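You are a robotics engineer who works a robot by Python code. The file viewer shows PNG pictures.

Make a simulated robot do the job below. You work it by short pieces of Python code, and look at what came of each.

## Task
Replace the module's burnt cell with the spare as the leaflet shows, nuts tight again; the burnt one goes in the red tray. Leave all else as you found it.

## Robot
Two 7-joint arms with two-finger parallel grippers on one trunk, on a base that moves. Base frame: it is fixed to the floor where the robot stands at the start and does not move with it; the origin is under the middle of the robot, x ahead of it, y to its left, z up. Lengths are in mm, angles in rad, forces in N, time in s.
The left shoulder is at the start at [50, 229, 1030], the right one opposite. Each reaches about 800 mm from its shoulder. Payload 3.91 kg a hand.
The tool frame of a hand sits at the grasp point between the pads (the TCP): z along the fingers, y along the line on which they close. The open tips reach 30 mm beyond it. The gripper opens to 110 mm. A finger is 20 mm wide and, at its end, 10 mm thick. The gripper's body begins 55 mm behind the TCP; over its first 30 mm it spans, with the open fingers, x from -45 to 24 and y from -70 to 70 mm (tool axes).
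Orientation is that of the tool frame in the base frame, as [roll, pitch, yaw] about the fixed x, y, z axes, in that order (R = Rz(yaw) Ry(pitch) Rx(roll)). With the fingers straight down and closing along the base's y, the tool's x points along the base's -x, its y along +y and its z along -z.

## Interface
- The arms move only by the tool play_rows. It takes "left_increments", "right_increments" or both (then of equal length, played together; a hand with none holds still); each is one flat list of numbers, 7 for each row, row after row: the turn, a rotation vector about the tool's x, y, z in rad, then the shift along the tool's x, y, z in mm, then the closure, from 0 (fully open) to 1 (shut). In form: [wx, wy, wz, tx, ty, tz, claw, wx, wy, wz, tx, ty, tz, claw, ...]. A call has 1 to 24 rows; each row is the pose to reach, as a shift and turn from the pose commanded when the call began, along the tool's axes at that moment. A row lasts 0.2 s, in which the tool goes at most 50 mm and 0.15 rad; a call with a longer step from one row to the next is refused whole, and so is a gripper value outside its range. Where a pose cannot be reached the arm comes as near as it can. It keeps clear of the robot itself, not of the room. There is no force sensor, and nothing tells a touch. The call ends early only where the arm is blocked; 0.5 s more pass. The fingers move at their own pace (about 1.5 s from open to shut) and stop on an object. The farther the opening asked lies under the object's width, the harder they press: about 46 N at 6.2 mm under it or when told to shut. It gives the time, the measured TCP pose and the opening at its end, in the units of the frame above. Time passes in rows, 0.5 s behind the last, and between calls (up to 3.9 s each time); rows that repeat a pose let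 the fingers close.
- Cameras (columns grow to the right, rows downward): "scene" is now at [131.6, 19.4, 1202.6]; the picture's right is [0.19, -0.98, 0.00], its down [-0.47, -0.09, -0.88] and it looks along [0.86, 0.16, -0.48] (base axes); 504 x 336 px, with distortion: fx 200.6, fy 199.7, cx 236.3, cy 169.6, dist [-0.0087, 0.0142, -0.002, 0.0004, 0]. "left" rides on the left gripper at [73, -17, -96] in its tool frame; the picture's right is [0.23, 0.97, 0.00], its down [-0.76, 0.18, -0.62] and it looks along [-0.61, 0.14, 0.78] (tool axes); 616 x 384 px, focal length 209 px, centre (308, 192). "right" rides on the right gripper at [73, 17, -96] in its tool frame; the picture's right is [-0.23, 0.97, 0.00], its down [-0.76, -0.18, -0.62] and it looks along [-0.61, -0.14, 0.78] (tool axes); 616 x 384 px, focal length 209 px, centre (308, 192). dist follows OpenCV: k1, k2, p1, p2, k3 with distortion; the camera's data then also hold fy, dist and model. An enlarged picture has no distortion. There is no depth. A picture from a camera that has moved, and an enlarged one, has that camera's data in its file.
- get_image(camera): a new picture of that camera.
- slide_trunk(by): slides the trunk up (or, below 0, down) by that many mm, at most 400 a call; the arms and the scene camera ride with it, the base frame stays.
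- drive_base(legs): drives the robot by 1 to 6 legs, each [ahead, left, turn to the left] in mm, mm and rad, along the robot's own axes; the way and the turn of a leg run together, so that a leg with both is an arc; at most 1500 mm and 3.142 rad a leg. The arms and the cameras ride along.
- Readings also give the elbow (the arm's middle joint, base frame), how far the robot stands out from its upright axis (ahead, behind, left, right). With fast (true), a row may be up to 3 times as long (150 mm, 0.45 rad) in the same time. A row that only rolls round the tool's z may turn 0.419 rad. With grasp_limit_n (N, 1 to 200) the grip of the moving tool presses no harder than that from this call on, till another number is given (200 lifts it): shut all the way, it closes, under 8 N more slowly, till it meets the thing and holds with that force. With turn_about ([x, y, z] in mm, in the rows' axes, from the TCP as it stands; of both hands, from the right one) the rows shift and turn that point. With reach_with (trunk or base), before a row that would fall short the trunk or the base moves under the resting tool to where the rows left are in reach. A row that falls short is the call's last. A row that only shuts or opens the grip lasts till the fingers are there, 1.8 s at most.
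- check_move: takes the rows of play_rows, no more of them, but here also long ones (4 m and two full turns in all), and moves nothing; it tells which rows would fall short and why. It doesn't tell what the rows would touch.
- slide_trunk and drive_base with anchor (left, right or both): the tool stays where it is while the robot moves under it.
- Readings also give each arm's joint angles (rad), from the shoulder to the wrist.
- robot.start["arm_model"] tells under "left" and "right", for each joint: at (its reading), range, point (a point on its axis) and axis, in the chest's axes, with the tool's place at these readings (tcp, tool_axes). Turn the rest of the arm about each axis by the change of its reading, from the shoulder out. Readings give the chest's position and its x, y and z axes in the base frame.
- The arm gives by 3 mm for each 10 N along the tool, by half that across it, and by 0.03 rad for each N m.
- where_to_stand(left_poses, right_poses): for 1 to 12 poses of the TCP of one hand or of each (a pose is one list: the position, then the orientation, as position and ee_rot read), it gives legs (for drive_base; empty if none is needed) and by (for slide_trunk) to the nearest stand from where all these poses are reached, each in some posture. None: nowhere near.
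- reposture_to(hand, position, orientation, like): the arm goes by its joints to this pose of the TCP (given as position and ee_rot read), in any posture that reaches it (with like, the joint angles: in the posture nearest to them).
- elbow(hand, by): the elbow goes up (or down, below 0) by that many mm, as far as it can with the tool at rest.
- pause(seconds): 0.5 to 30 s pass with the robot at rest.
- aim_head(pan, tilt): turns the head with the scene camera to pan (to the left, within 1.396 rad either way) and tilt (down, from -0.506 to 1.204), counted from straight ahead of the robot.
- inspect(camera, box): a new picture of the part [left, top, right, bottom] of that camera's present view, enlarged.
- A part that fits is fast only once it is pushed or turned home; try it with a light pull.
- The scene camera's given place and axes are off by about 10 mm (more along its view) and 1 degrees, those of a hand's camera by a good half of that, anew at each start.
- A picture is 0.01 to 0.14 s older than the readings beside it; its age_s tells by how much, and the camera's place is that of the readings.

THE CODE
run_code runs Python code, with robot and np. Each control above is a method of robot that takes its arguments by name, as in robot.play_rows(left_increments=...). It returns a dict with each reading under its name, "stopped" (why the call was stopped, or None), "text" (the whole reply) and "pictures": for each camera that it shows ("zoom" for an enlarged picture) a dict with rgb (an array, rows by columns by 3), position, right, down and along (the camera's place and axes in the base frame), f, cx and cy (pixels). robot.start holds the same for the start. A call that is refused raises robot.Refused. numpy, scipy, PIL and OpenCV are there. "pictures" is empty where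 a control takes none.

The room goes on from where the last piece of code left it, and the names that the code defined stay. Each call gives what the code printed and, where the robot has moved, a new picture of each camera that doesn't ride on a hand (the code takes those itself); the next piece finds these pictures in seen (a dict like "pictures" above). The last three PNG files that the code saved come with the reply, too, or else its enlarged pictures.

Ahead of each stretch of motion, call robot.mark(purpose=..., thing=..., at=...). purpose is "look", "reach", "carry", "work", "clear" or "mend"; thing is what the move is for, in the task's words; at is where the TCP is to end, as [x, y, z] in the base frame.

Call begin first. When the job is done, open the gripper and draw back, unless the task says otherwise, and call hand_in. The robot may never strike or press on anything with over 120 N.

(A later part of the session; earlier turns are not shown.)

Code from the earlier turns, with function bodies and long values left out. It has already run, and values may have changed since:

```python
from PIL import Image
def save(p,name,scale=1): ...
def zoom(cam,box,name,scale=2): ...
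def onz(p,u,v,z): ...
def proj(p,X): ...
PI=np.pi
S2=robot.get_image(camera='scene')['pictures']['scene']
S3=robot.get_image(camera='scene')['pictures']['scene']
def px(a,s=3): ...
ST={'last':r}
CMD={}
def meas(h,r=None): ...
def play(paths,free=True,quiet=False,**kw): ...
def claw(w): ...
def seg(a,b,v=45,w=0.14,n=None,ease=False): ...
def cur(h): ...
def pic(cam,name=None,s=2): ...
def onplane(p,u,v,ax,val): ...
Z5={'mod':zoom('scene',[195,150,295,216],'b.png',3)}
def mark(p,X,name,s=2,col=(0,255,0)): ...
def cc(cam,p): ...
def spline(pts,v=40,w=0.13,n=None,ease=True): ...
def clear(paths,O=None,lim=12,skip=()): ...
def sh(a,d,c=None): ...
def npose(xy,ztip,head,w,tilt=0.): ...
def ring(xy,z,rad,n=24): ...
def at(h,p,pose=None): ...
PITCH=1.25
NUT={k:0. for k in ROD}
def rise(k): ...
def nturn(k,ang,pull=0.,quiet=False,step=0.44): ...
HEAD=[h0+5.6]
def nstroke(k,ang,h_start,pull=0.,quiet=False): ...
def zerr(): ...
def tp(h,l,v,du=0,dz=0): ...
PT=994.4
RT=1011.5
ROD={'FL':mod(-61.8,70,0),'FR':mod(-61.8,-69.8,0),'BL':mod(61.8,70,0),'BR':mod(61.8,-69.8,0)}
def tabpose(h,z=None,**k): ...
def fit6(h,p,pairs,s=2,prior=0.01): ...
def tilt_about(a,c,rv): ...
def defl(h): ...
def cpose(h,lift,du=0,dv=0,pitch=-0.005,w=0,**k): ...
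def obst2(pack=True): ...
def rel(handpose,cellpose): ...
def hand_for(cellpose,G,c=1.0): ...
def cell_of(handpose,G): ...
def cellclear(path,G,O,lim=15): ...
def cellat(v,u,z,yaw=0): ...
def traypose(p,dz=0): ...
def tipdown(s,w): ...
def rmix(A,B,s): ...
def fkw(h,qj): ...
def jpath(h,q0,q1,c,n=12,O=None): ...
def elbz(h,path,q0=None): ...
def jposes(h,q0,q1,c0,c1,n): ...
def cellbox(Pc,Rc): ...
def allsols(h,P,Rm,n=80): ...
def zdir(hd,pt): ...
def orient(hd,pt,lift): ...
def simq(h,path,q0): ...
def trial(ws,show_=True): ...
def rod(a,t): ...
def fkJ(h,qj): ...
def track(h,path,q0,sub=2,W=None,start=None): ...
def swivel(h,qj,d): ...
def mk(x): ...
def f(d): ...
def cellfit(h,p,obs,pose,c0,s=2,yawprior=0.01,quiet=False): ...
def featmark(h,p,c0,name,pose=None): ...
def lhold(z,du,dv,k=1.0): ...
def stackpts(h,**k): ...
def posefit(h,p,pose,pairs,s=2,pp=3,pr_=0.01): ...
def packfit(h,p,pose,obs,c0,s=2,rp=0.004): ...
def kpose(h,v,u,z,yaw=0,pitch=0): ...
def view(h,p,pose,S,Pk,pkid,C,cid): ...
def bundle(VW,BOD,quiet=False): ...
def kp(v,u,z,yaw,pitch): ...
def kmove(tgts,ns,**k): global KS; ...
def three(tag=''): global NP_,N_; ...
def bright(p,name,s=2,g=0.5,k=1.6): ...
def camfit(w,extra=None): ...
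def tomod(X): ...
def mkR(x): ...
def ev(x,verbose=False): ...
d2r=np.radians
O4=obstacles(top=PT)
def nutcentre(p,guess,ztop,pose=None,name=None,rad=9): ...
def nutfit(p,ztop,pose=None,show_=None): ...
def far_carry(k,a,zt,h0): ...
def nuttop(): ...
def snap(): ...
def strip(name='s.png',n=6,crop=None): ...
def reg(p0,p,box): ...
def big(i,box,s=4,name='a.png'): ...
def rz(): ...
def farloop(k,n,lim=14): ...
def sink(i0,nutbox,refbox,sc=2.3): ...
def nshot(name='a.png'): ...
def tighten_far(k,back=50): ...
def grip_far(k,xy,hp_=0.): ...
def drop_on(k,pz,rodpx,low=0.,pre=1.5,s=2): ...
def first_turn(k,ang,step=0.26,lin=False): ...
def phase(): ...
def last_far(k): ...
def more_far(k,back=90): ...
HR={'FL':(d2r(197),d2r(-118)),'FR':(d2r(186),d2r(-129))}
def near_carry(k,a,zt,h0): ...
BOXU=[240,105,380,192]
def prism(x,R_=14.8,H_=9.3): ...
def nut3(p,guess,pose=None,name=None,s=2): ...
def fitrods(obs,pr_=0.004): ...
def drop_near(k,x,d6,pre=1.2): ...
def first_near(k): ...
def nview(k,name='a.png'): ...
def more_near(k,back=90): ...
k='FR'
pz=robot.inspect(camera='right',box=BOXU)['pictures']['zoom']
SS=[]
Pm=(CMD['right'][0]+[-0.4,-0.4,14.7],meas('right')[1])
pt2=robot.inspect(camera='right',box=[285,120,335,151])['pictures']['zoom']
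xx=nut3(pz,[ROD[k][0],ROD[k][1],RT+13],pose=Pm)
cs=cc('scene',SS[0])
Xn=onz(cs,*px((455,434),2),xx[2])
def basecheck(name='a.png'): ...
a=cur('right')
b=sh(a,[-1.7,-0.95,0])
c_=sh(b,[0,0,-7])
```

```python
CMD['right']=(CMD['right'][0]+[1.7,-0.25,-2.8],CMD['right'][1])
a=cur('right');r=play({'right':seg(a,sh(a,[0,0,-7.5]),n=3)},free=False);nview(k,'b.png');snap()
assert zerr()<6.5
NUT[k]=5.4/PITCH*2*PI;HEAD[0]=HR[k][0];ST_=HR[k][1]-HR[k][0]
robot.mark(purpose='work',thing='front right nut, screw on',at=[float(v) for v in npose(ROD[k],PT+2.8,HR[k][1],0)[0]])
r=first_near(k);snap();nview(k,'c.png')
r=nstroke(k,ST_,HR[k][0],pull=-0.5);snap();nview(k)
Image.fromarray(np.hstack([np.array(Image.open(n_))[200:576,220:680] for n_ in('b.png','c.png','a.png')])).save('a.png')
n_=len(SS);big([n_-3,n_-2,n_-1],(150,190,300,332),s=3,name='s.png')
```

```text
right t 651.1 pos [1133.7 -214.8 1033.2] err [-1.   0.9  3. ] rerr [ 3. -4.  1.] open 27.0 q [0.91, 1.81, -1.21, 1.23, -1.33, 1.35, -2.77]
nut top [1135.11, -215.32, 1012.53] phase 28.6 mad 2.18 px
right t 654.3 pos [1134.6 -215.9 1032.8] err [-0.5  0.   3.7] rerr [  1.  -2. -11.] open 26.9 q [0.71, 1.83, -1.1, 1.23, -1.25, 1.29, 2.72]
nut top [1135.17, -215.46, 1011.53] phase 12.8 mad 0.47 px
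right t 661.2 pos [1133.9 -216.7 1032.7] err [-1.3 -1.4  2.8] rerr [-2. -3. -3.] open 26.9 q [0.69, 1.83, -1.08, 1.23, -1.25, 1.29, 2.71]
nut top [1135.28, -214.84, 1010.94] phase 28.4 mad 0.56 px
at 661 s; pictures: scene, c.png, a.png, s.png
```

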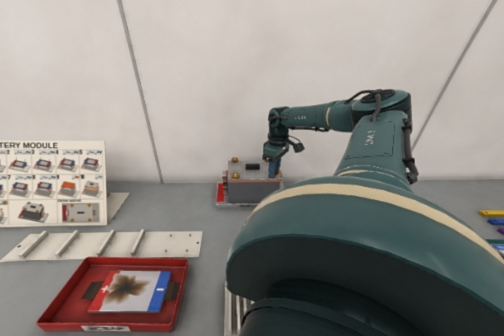

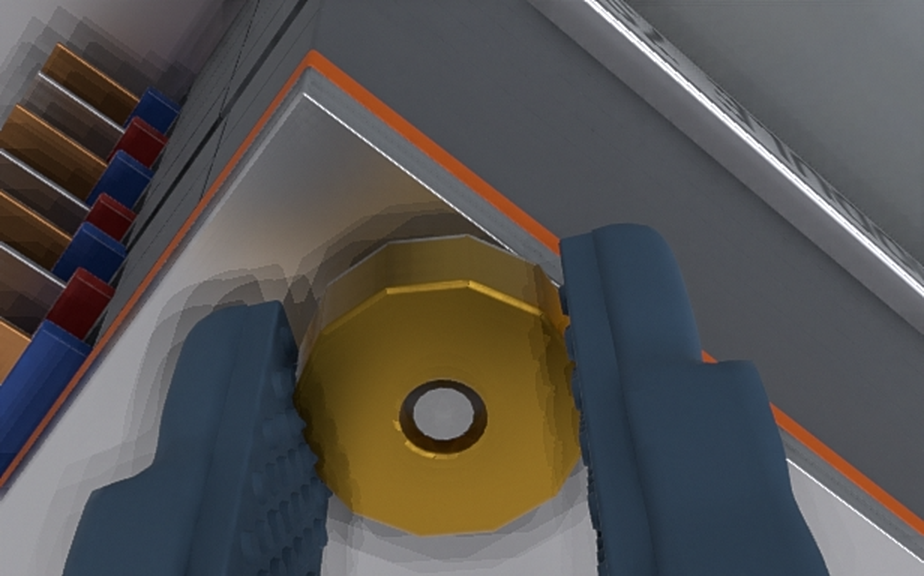

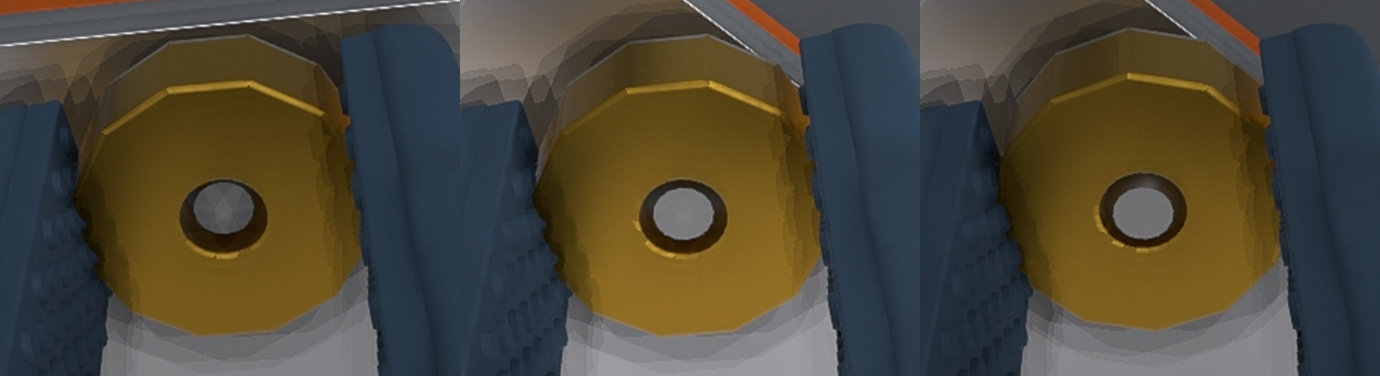

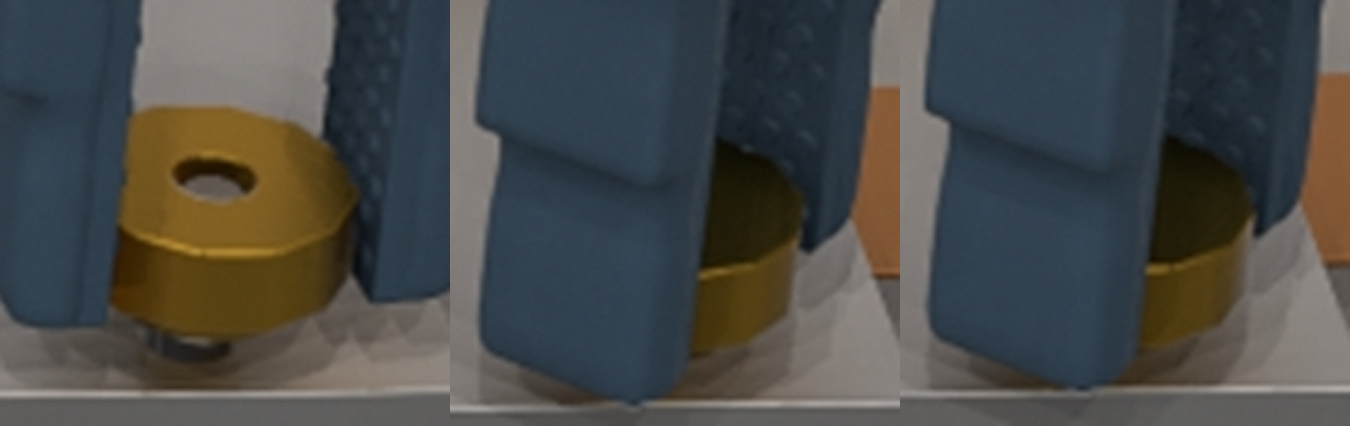

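```python
NUT[k]+=2.0
for i in range(2):
    r=nstroke(k,ST_,HR[k][0]);x=nview(k)
    assert rz()<12
r=nstroke(k,ST_+d2r(20),HR[k][0]);p1_=nview(k,'b.png')[3]
r=nturn(k,-d2r(20),step=0.12);p2_=nview(k)[3]
print('nut moved %.1f deg of 20'%((np.degrees(p1_-p2_)+5)%30-5),rise(k))
```

```text
right t 668.1 pos [1134.1 -216.4 1031.9] err [-1.1 -1.1  2.2] rerr [-5. -4. -6.] open 26.9 q [0.71, 1.83, -1.09, 1.23, -1.26, 1.3, 2.72]
nut top [1135.33, -214.93, 1010.06] phase 13.2 mad 0.48 px
right t 675.5 pos [1133.6 -216.2 1031.6] err [-1.6 -0.9  3. ] rerr [ 0. -7. -7.] open 26.9 q [0.68, 1.83, -1.09, 1.23, -1.24, 1.28, 2.71]
nut top [1135.44, -214.73, 1008.15] phase 28.5 mad 0.60 px
right t 682.7 pos [1134.3 -215.8 1029.4] err [-0.9 -0.5  1.8] rerr [-5. -3. 18.] open 27.0 q [0.7, 1.83, -1.09, 1.23, -1.25, 1.29, 2.35]
nut top [1134.88, -215.77, 1008.94] phase 6.2 mad 40.15 px
right t 683.6 pos [1134.2 -215.6 1029.4] err [-1.  -0.3  1.9] rerr [-0. -3. 25.] open 27.0 q [0.71, 1.83, -1.1, 1.23, -1.25, 1.29, 2.69]
nut top [1134.74, -215.58, 1008.73] phase 18.0 mad 1.69 px
nut moved 18.1 deg of 20 0.32913735772973934
at 684 s; pictures: scene, b.png, a.png
```

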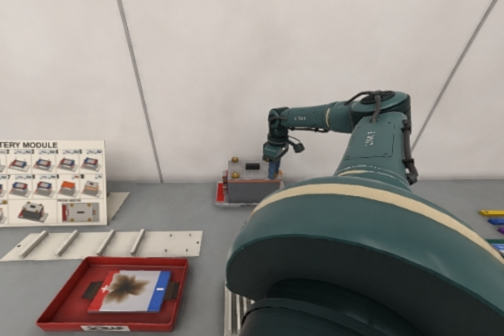

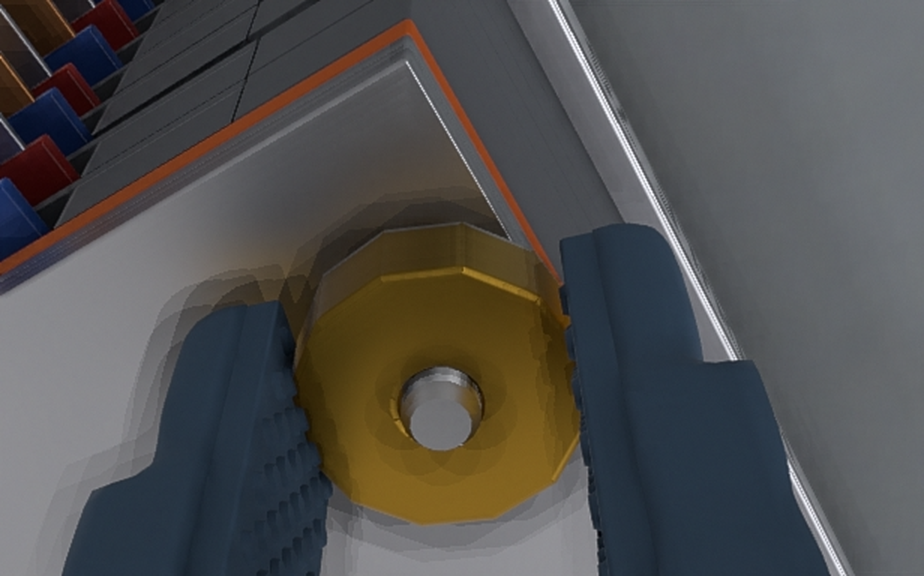

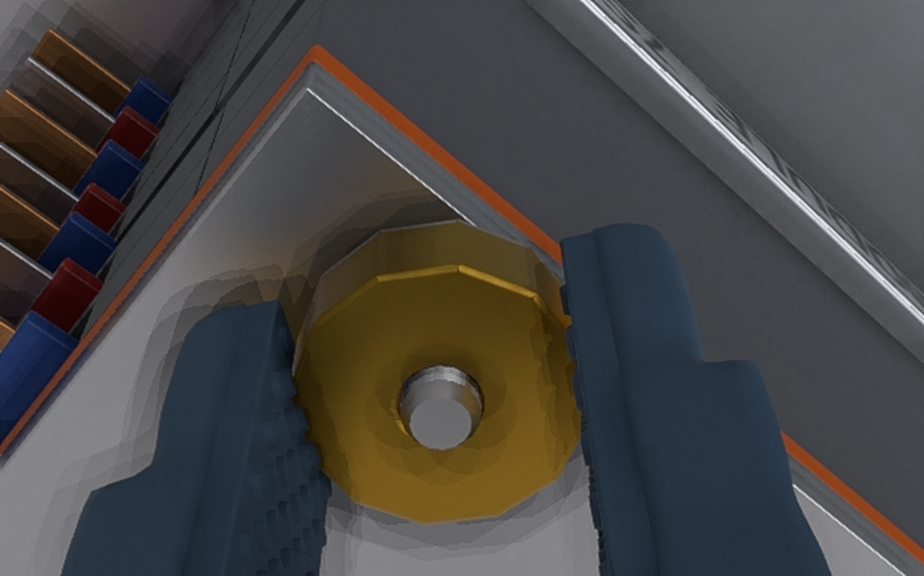

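```python
more_near(k,90)
```

```text
right t 687.2 pos [1134.2 -215.6 1029. ] err [-1.  -0.3  1.1] rerr [-1. -2. 14.] open 28.8 q [0.73, 1.83, -1.11, 1.23, -1.26, 1.3, 2.34]
nut top [1135.06, -214.86, 1007.88] phase 9.7 mad 44.00 px
right t 688.1 pos [1133.7 -215.2 1028.9] err [-1.5  0.1  1. ] rerr [ 1. -0. -8.] open 27.2 q [0.7, 1.83, -1.09, 1.23, -1.24, 1.29, 2.71]
nut top [1135.09, -214.97, 1007.97] phase 10.1 mad 1.41 px
nut moved -0.4 deg of 20
at 688 s; pictures: scene, b.png, a.png
```

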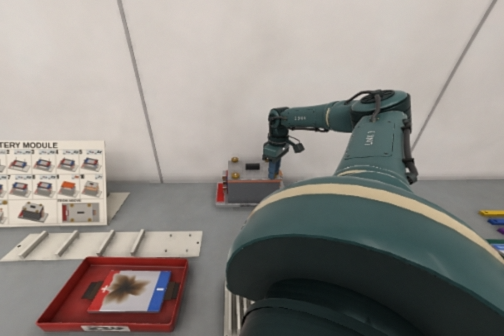

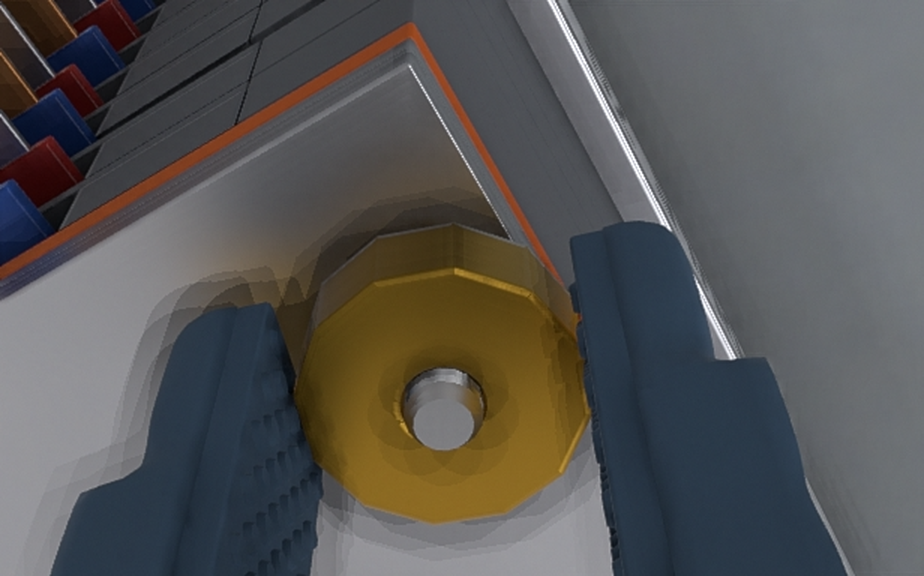

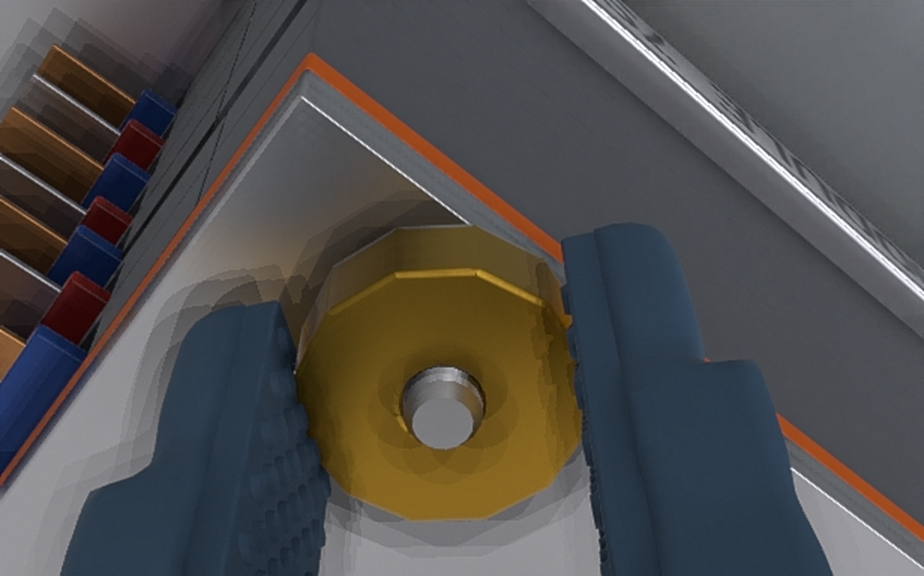

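```python
a=cur('right');o_=sh(a,[0,0,0],claw(44));h0=HEAD[0]
end=npose([960,-330],1075,d2r(-95),80)
p1=[o_]+spline([o_,npose(ROD['FR'],1026,h0,46),npose(ROD['FR']+[-50,-25,0],1062,h0+d2r(10),60),end],v=40,w=0.13)
Q=track('right',p1,ST['last']['right_joint angles'],sub=3);print(len(p1),Q[:,7].round(),Q[:,8].max(),Q[-1].round(2).tolist())
O4['nutFR']=(np.r_[ROD['FR'][:2],PT+6.5],0,np.array([13,13,6.5]));res=clear({'right':p1},O4,lim=25)
assert Q[:,7].min()>1050 and Q[:,8].max()<0.003
robot.mark(purpose='clear',thing='module',at=[float(v) for v in end[0]])
r=play({'right':p1[:1]},free=False,quiet=True)
r=play({'right':p1[1:]})
pic('scene','s.png',2);zoom('scene',[205,145,300,212],'a.png',3);zoom('scene',[30,245,210,336],'b.png',2)
```

```text
9 [1295. 1300. 1311. 1339. 1355. 1366. 1371. 1373. 1373.] 4.1217963651303824e-06 [1.02, 2.53, -1.41, 1.88, -1.18, 1.28, 2.04, 1373.32, 0.0]
clearance {('right', 'fingers', 'stack'): (3.5, 0), ('right', 'fingers', 'rodFR'): (16.4, 0), ('right', 'fingers', 'nutFR'): (3.7, 0)}
right t 690.9 pos [ 958.3 -328.9 1107. ] err [-1.7  1.1  2. ] rerr [ 4. -6. -4.] open 80.0 q [1.03, 2.54, -1.4, 1.88, -1.19, 1.3, 2.05]
at 691 s; pictures: scene, s.png, a.png, b.png
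```

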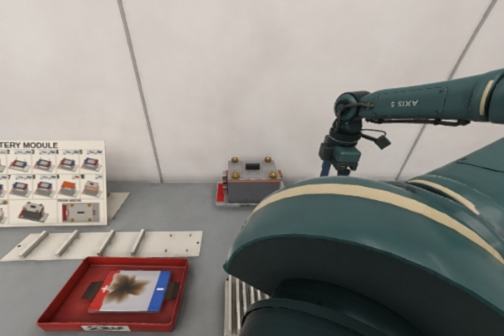

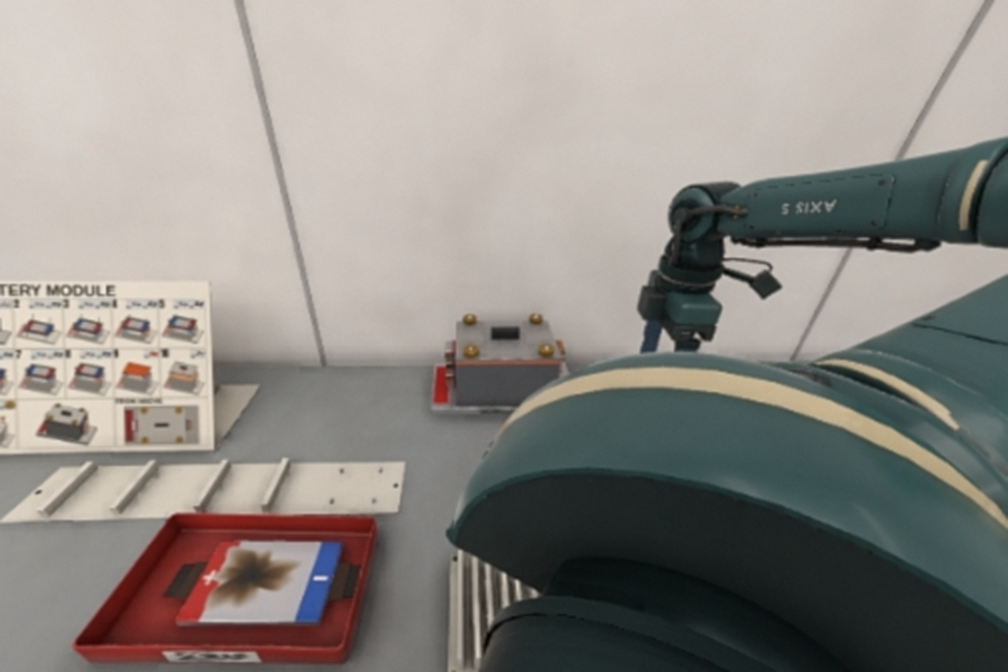

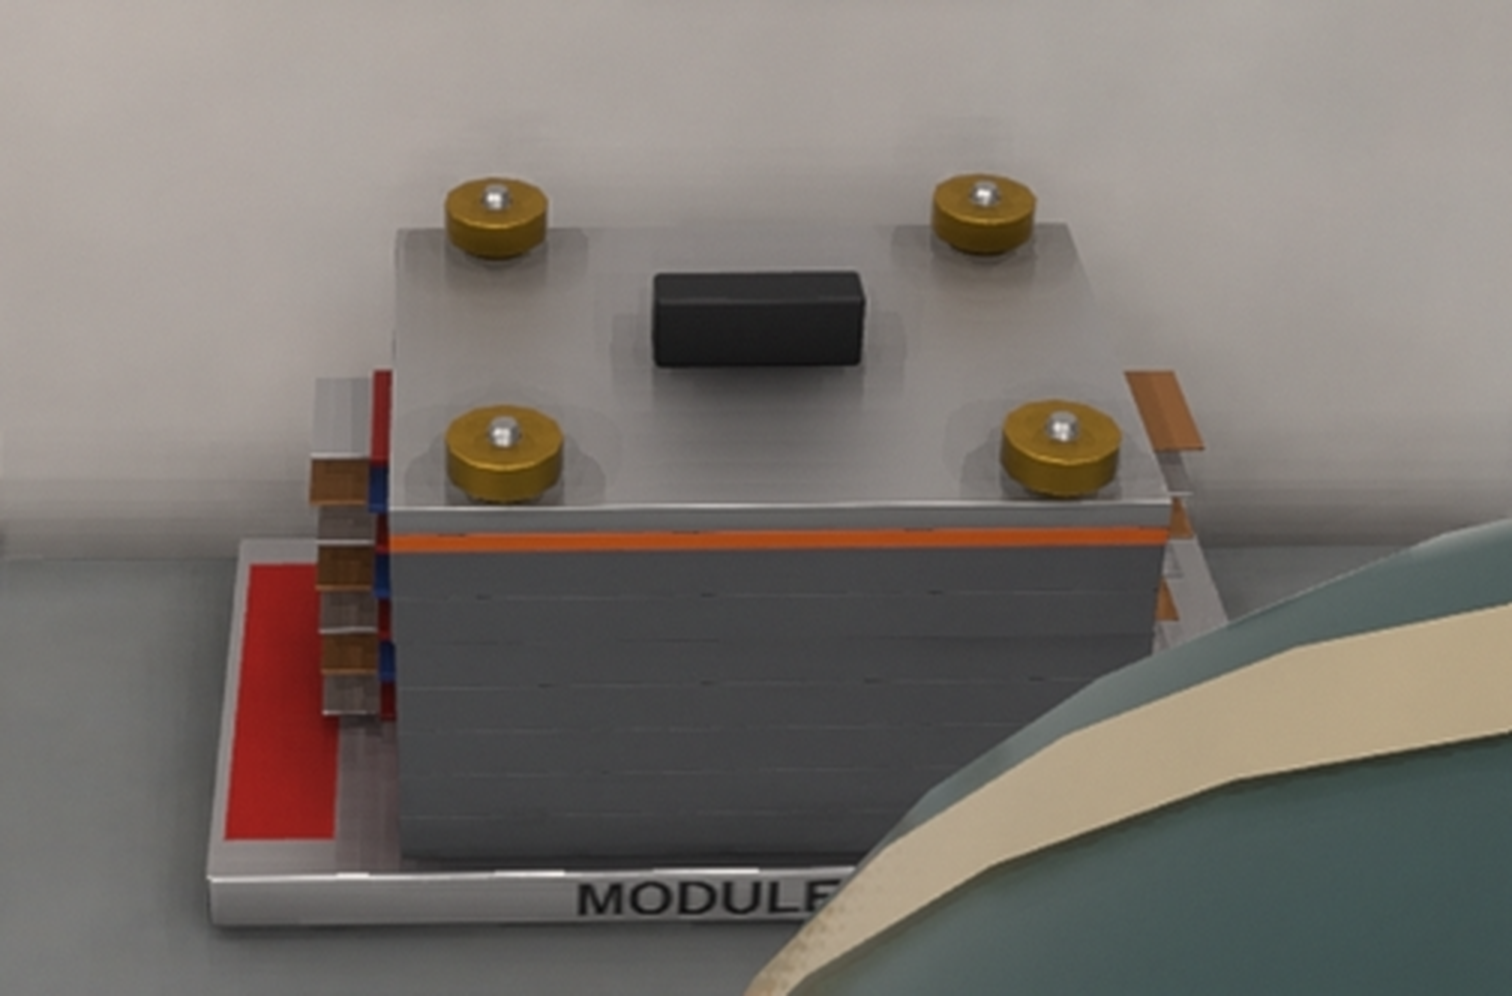

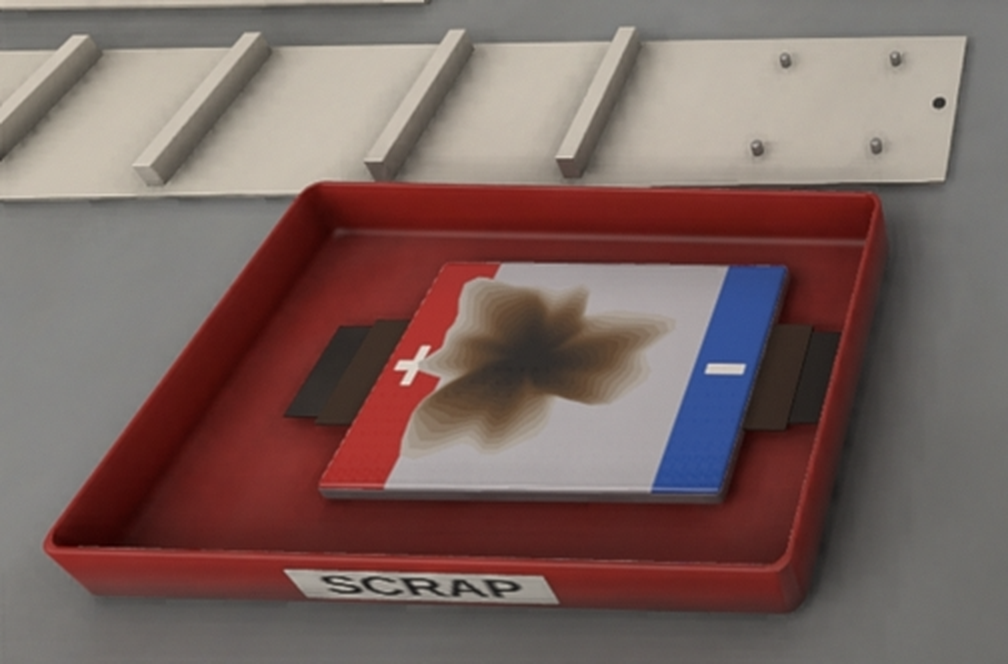

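```python
save(Z5['mod'],'a.png',2.5)
E=np.array([[675,-557,863.],[665,-540,863.]])
for nm in('S0','S1','S2','S3','S5'): print(nm,proj(globals()[nm],E).round())
mark(cc('scene',S3),E,'b.png',2.5);mark(cc('scene',S2),E,'c.png',2.5)
```

```text
S0 [[491. 204.]
 [487. 206.]]
S1 [[451. 254.]
 [446. 256.]]
S2 [[407.  56.]
 [403.  58.]]
S3 [[426. 316.]
 [422. 321.]]
S5 [[486. 418.]
 [482. 429.]]
at 691 s; pictures: a.png, b.png, c.png
```

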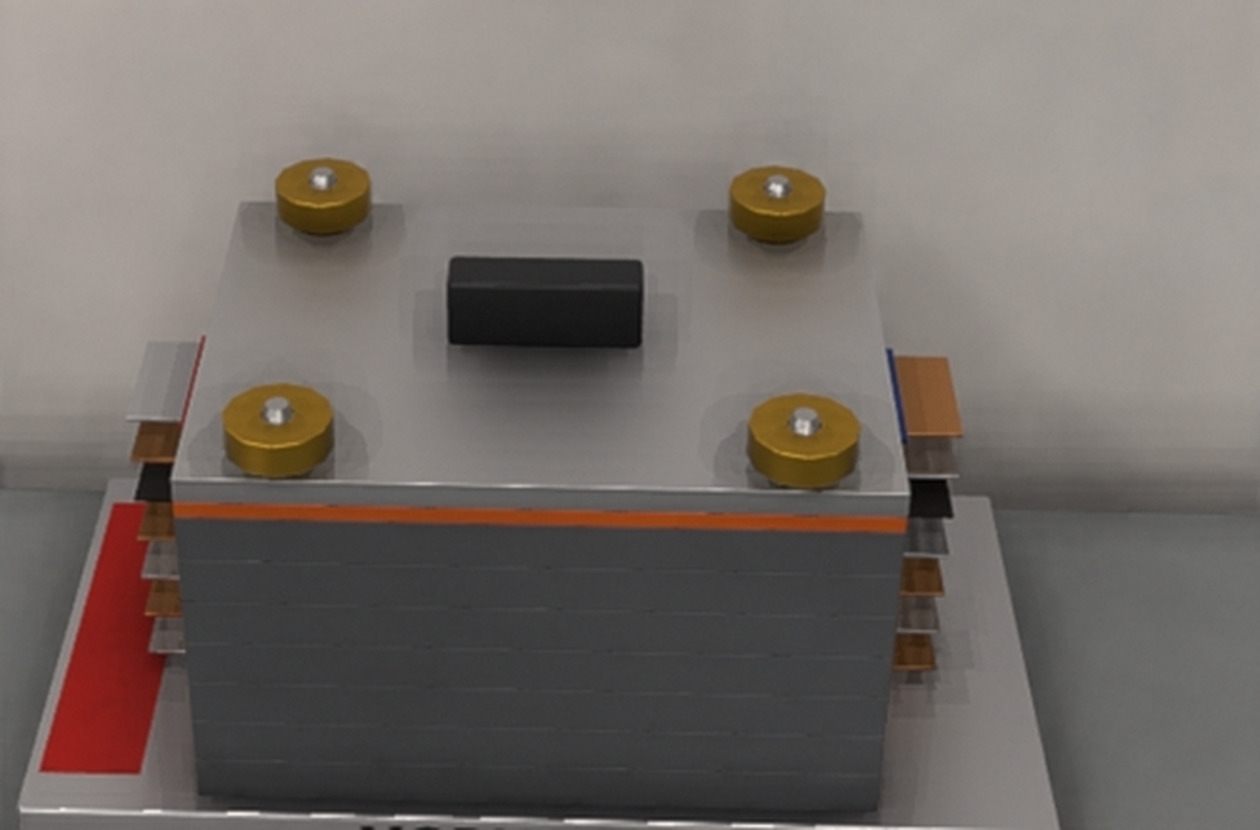

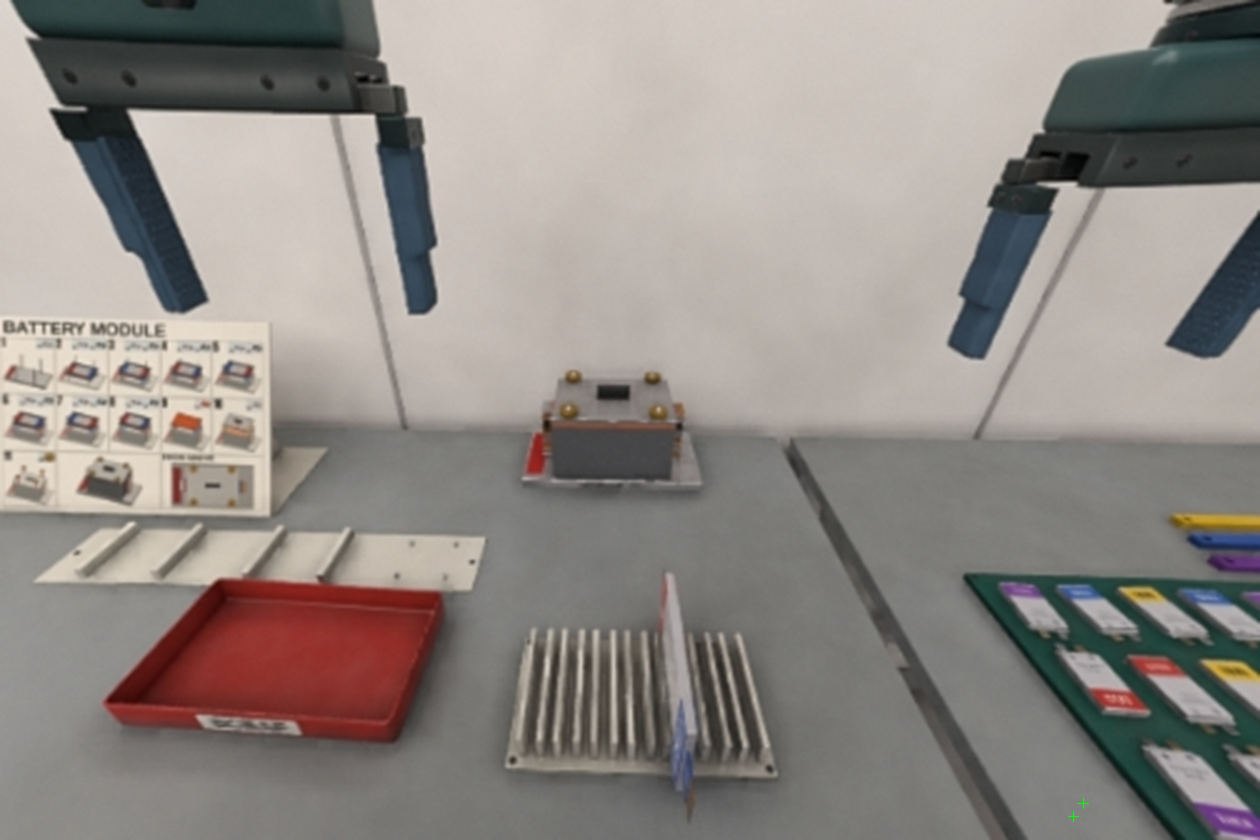

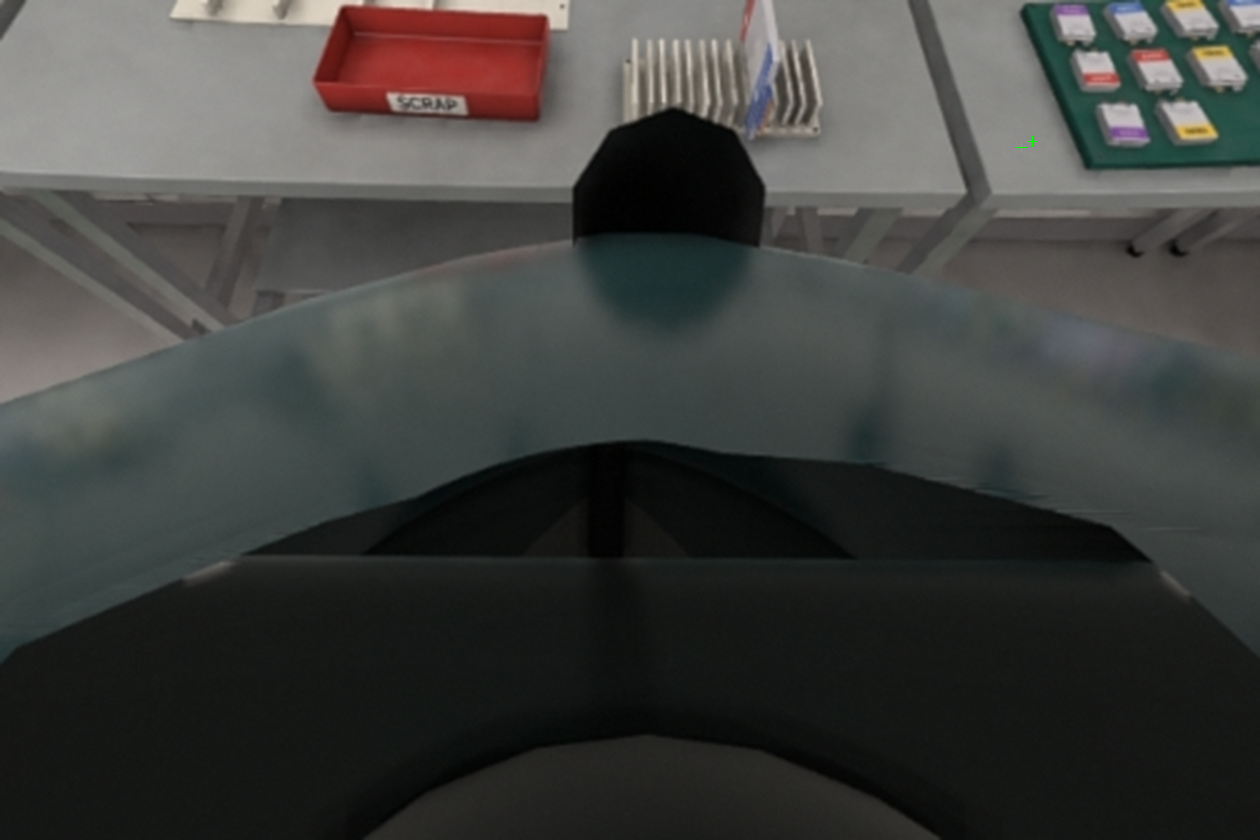

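```python
robot.mark(purpose='clear',thing='module',at=[float(v) for v in cur('left')[0]])
r=play({'left':[sh(cur('left'),[0,0,0],claw(80))]})
zoom('scene',[205,145,300,212],'a.png',2.5)
```

```text
left t 691.8 pos [ 376.2  472.5 1111.3] err [-0.1  1.2  0. ] rerr [ 2.  0. -0.] open 79.7 q [-0.25, 0.88, 0.12, 2.22, -2.36, 0.25, -1.44]
at 692 s; pictures: scene, a.png
```

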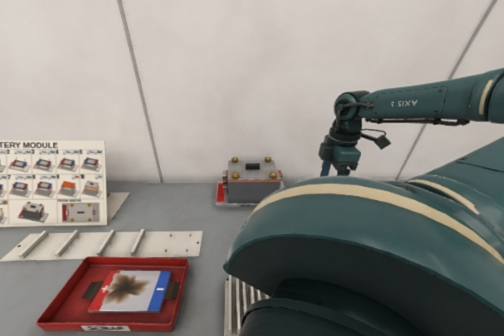

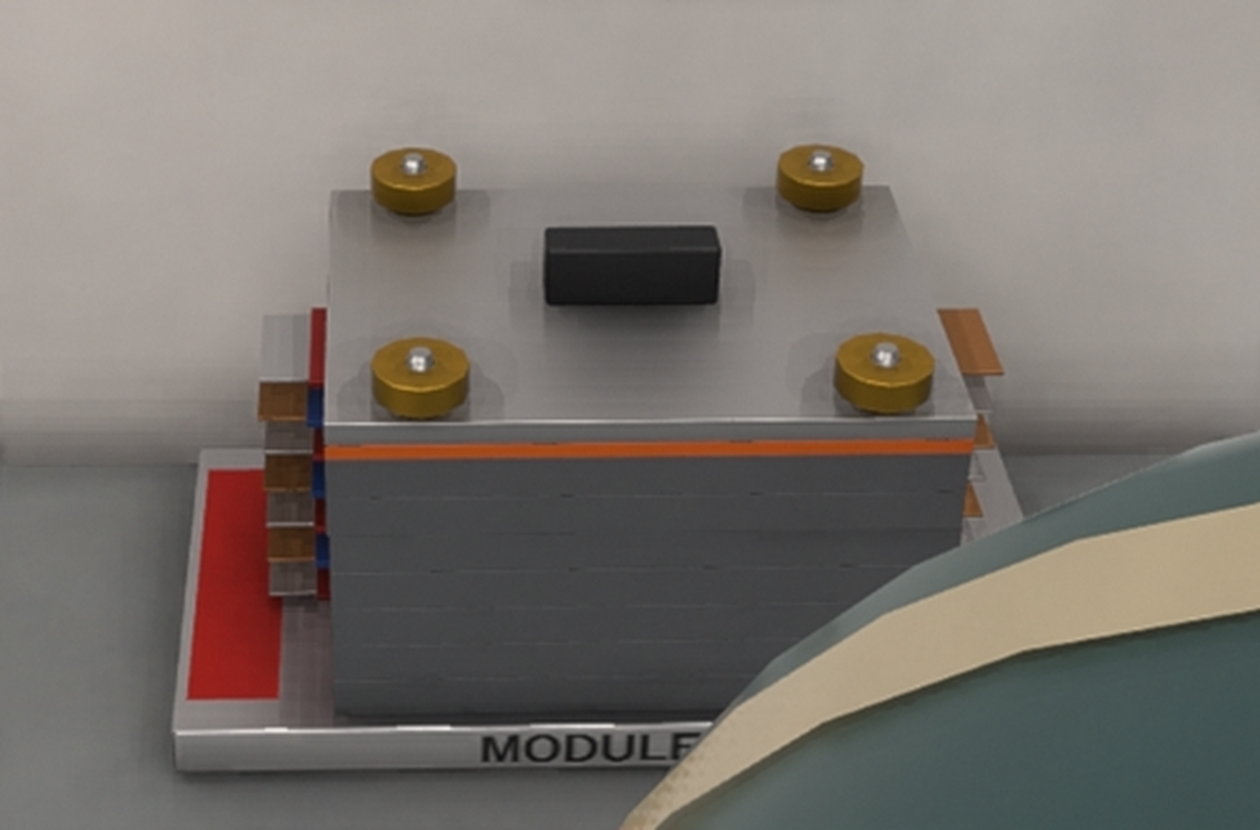

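Request:
hand_in()

```text
Handed in.
```

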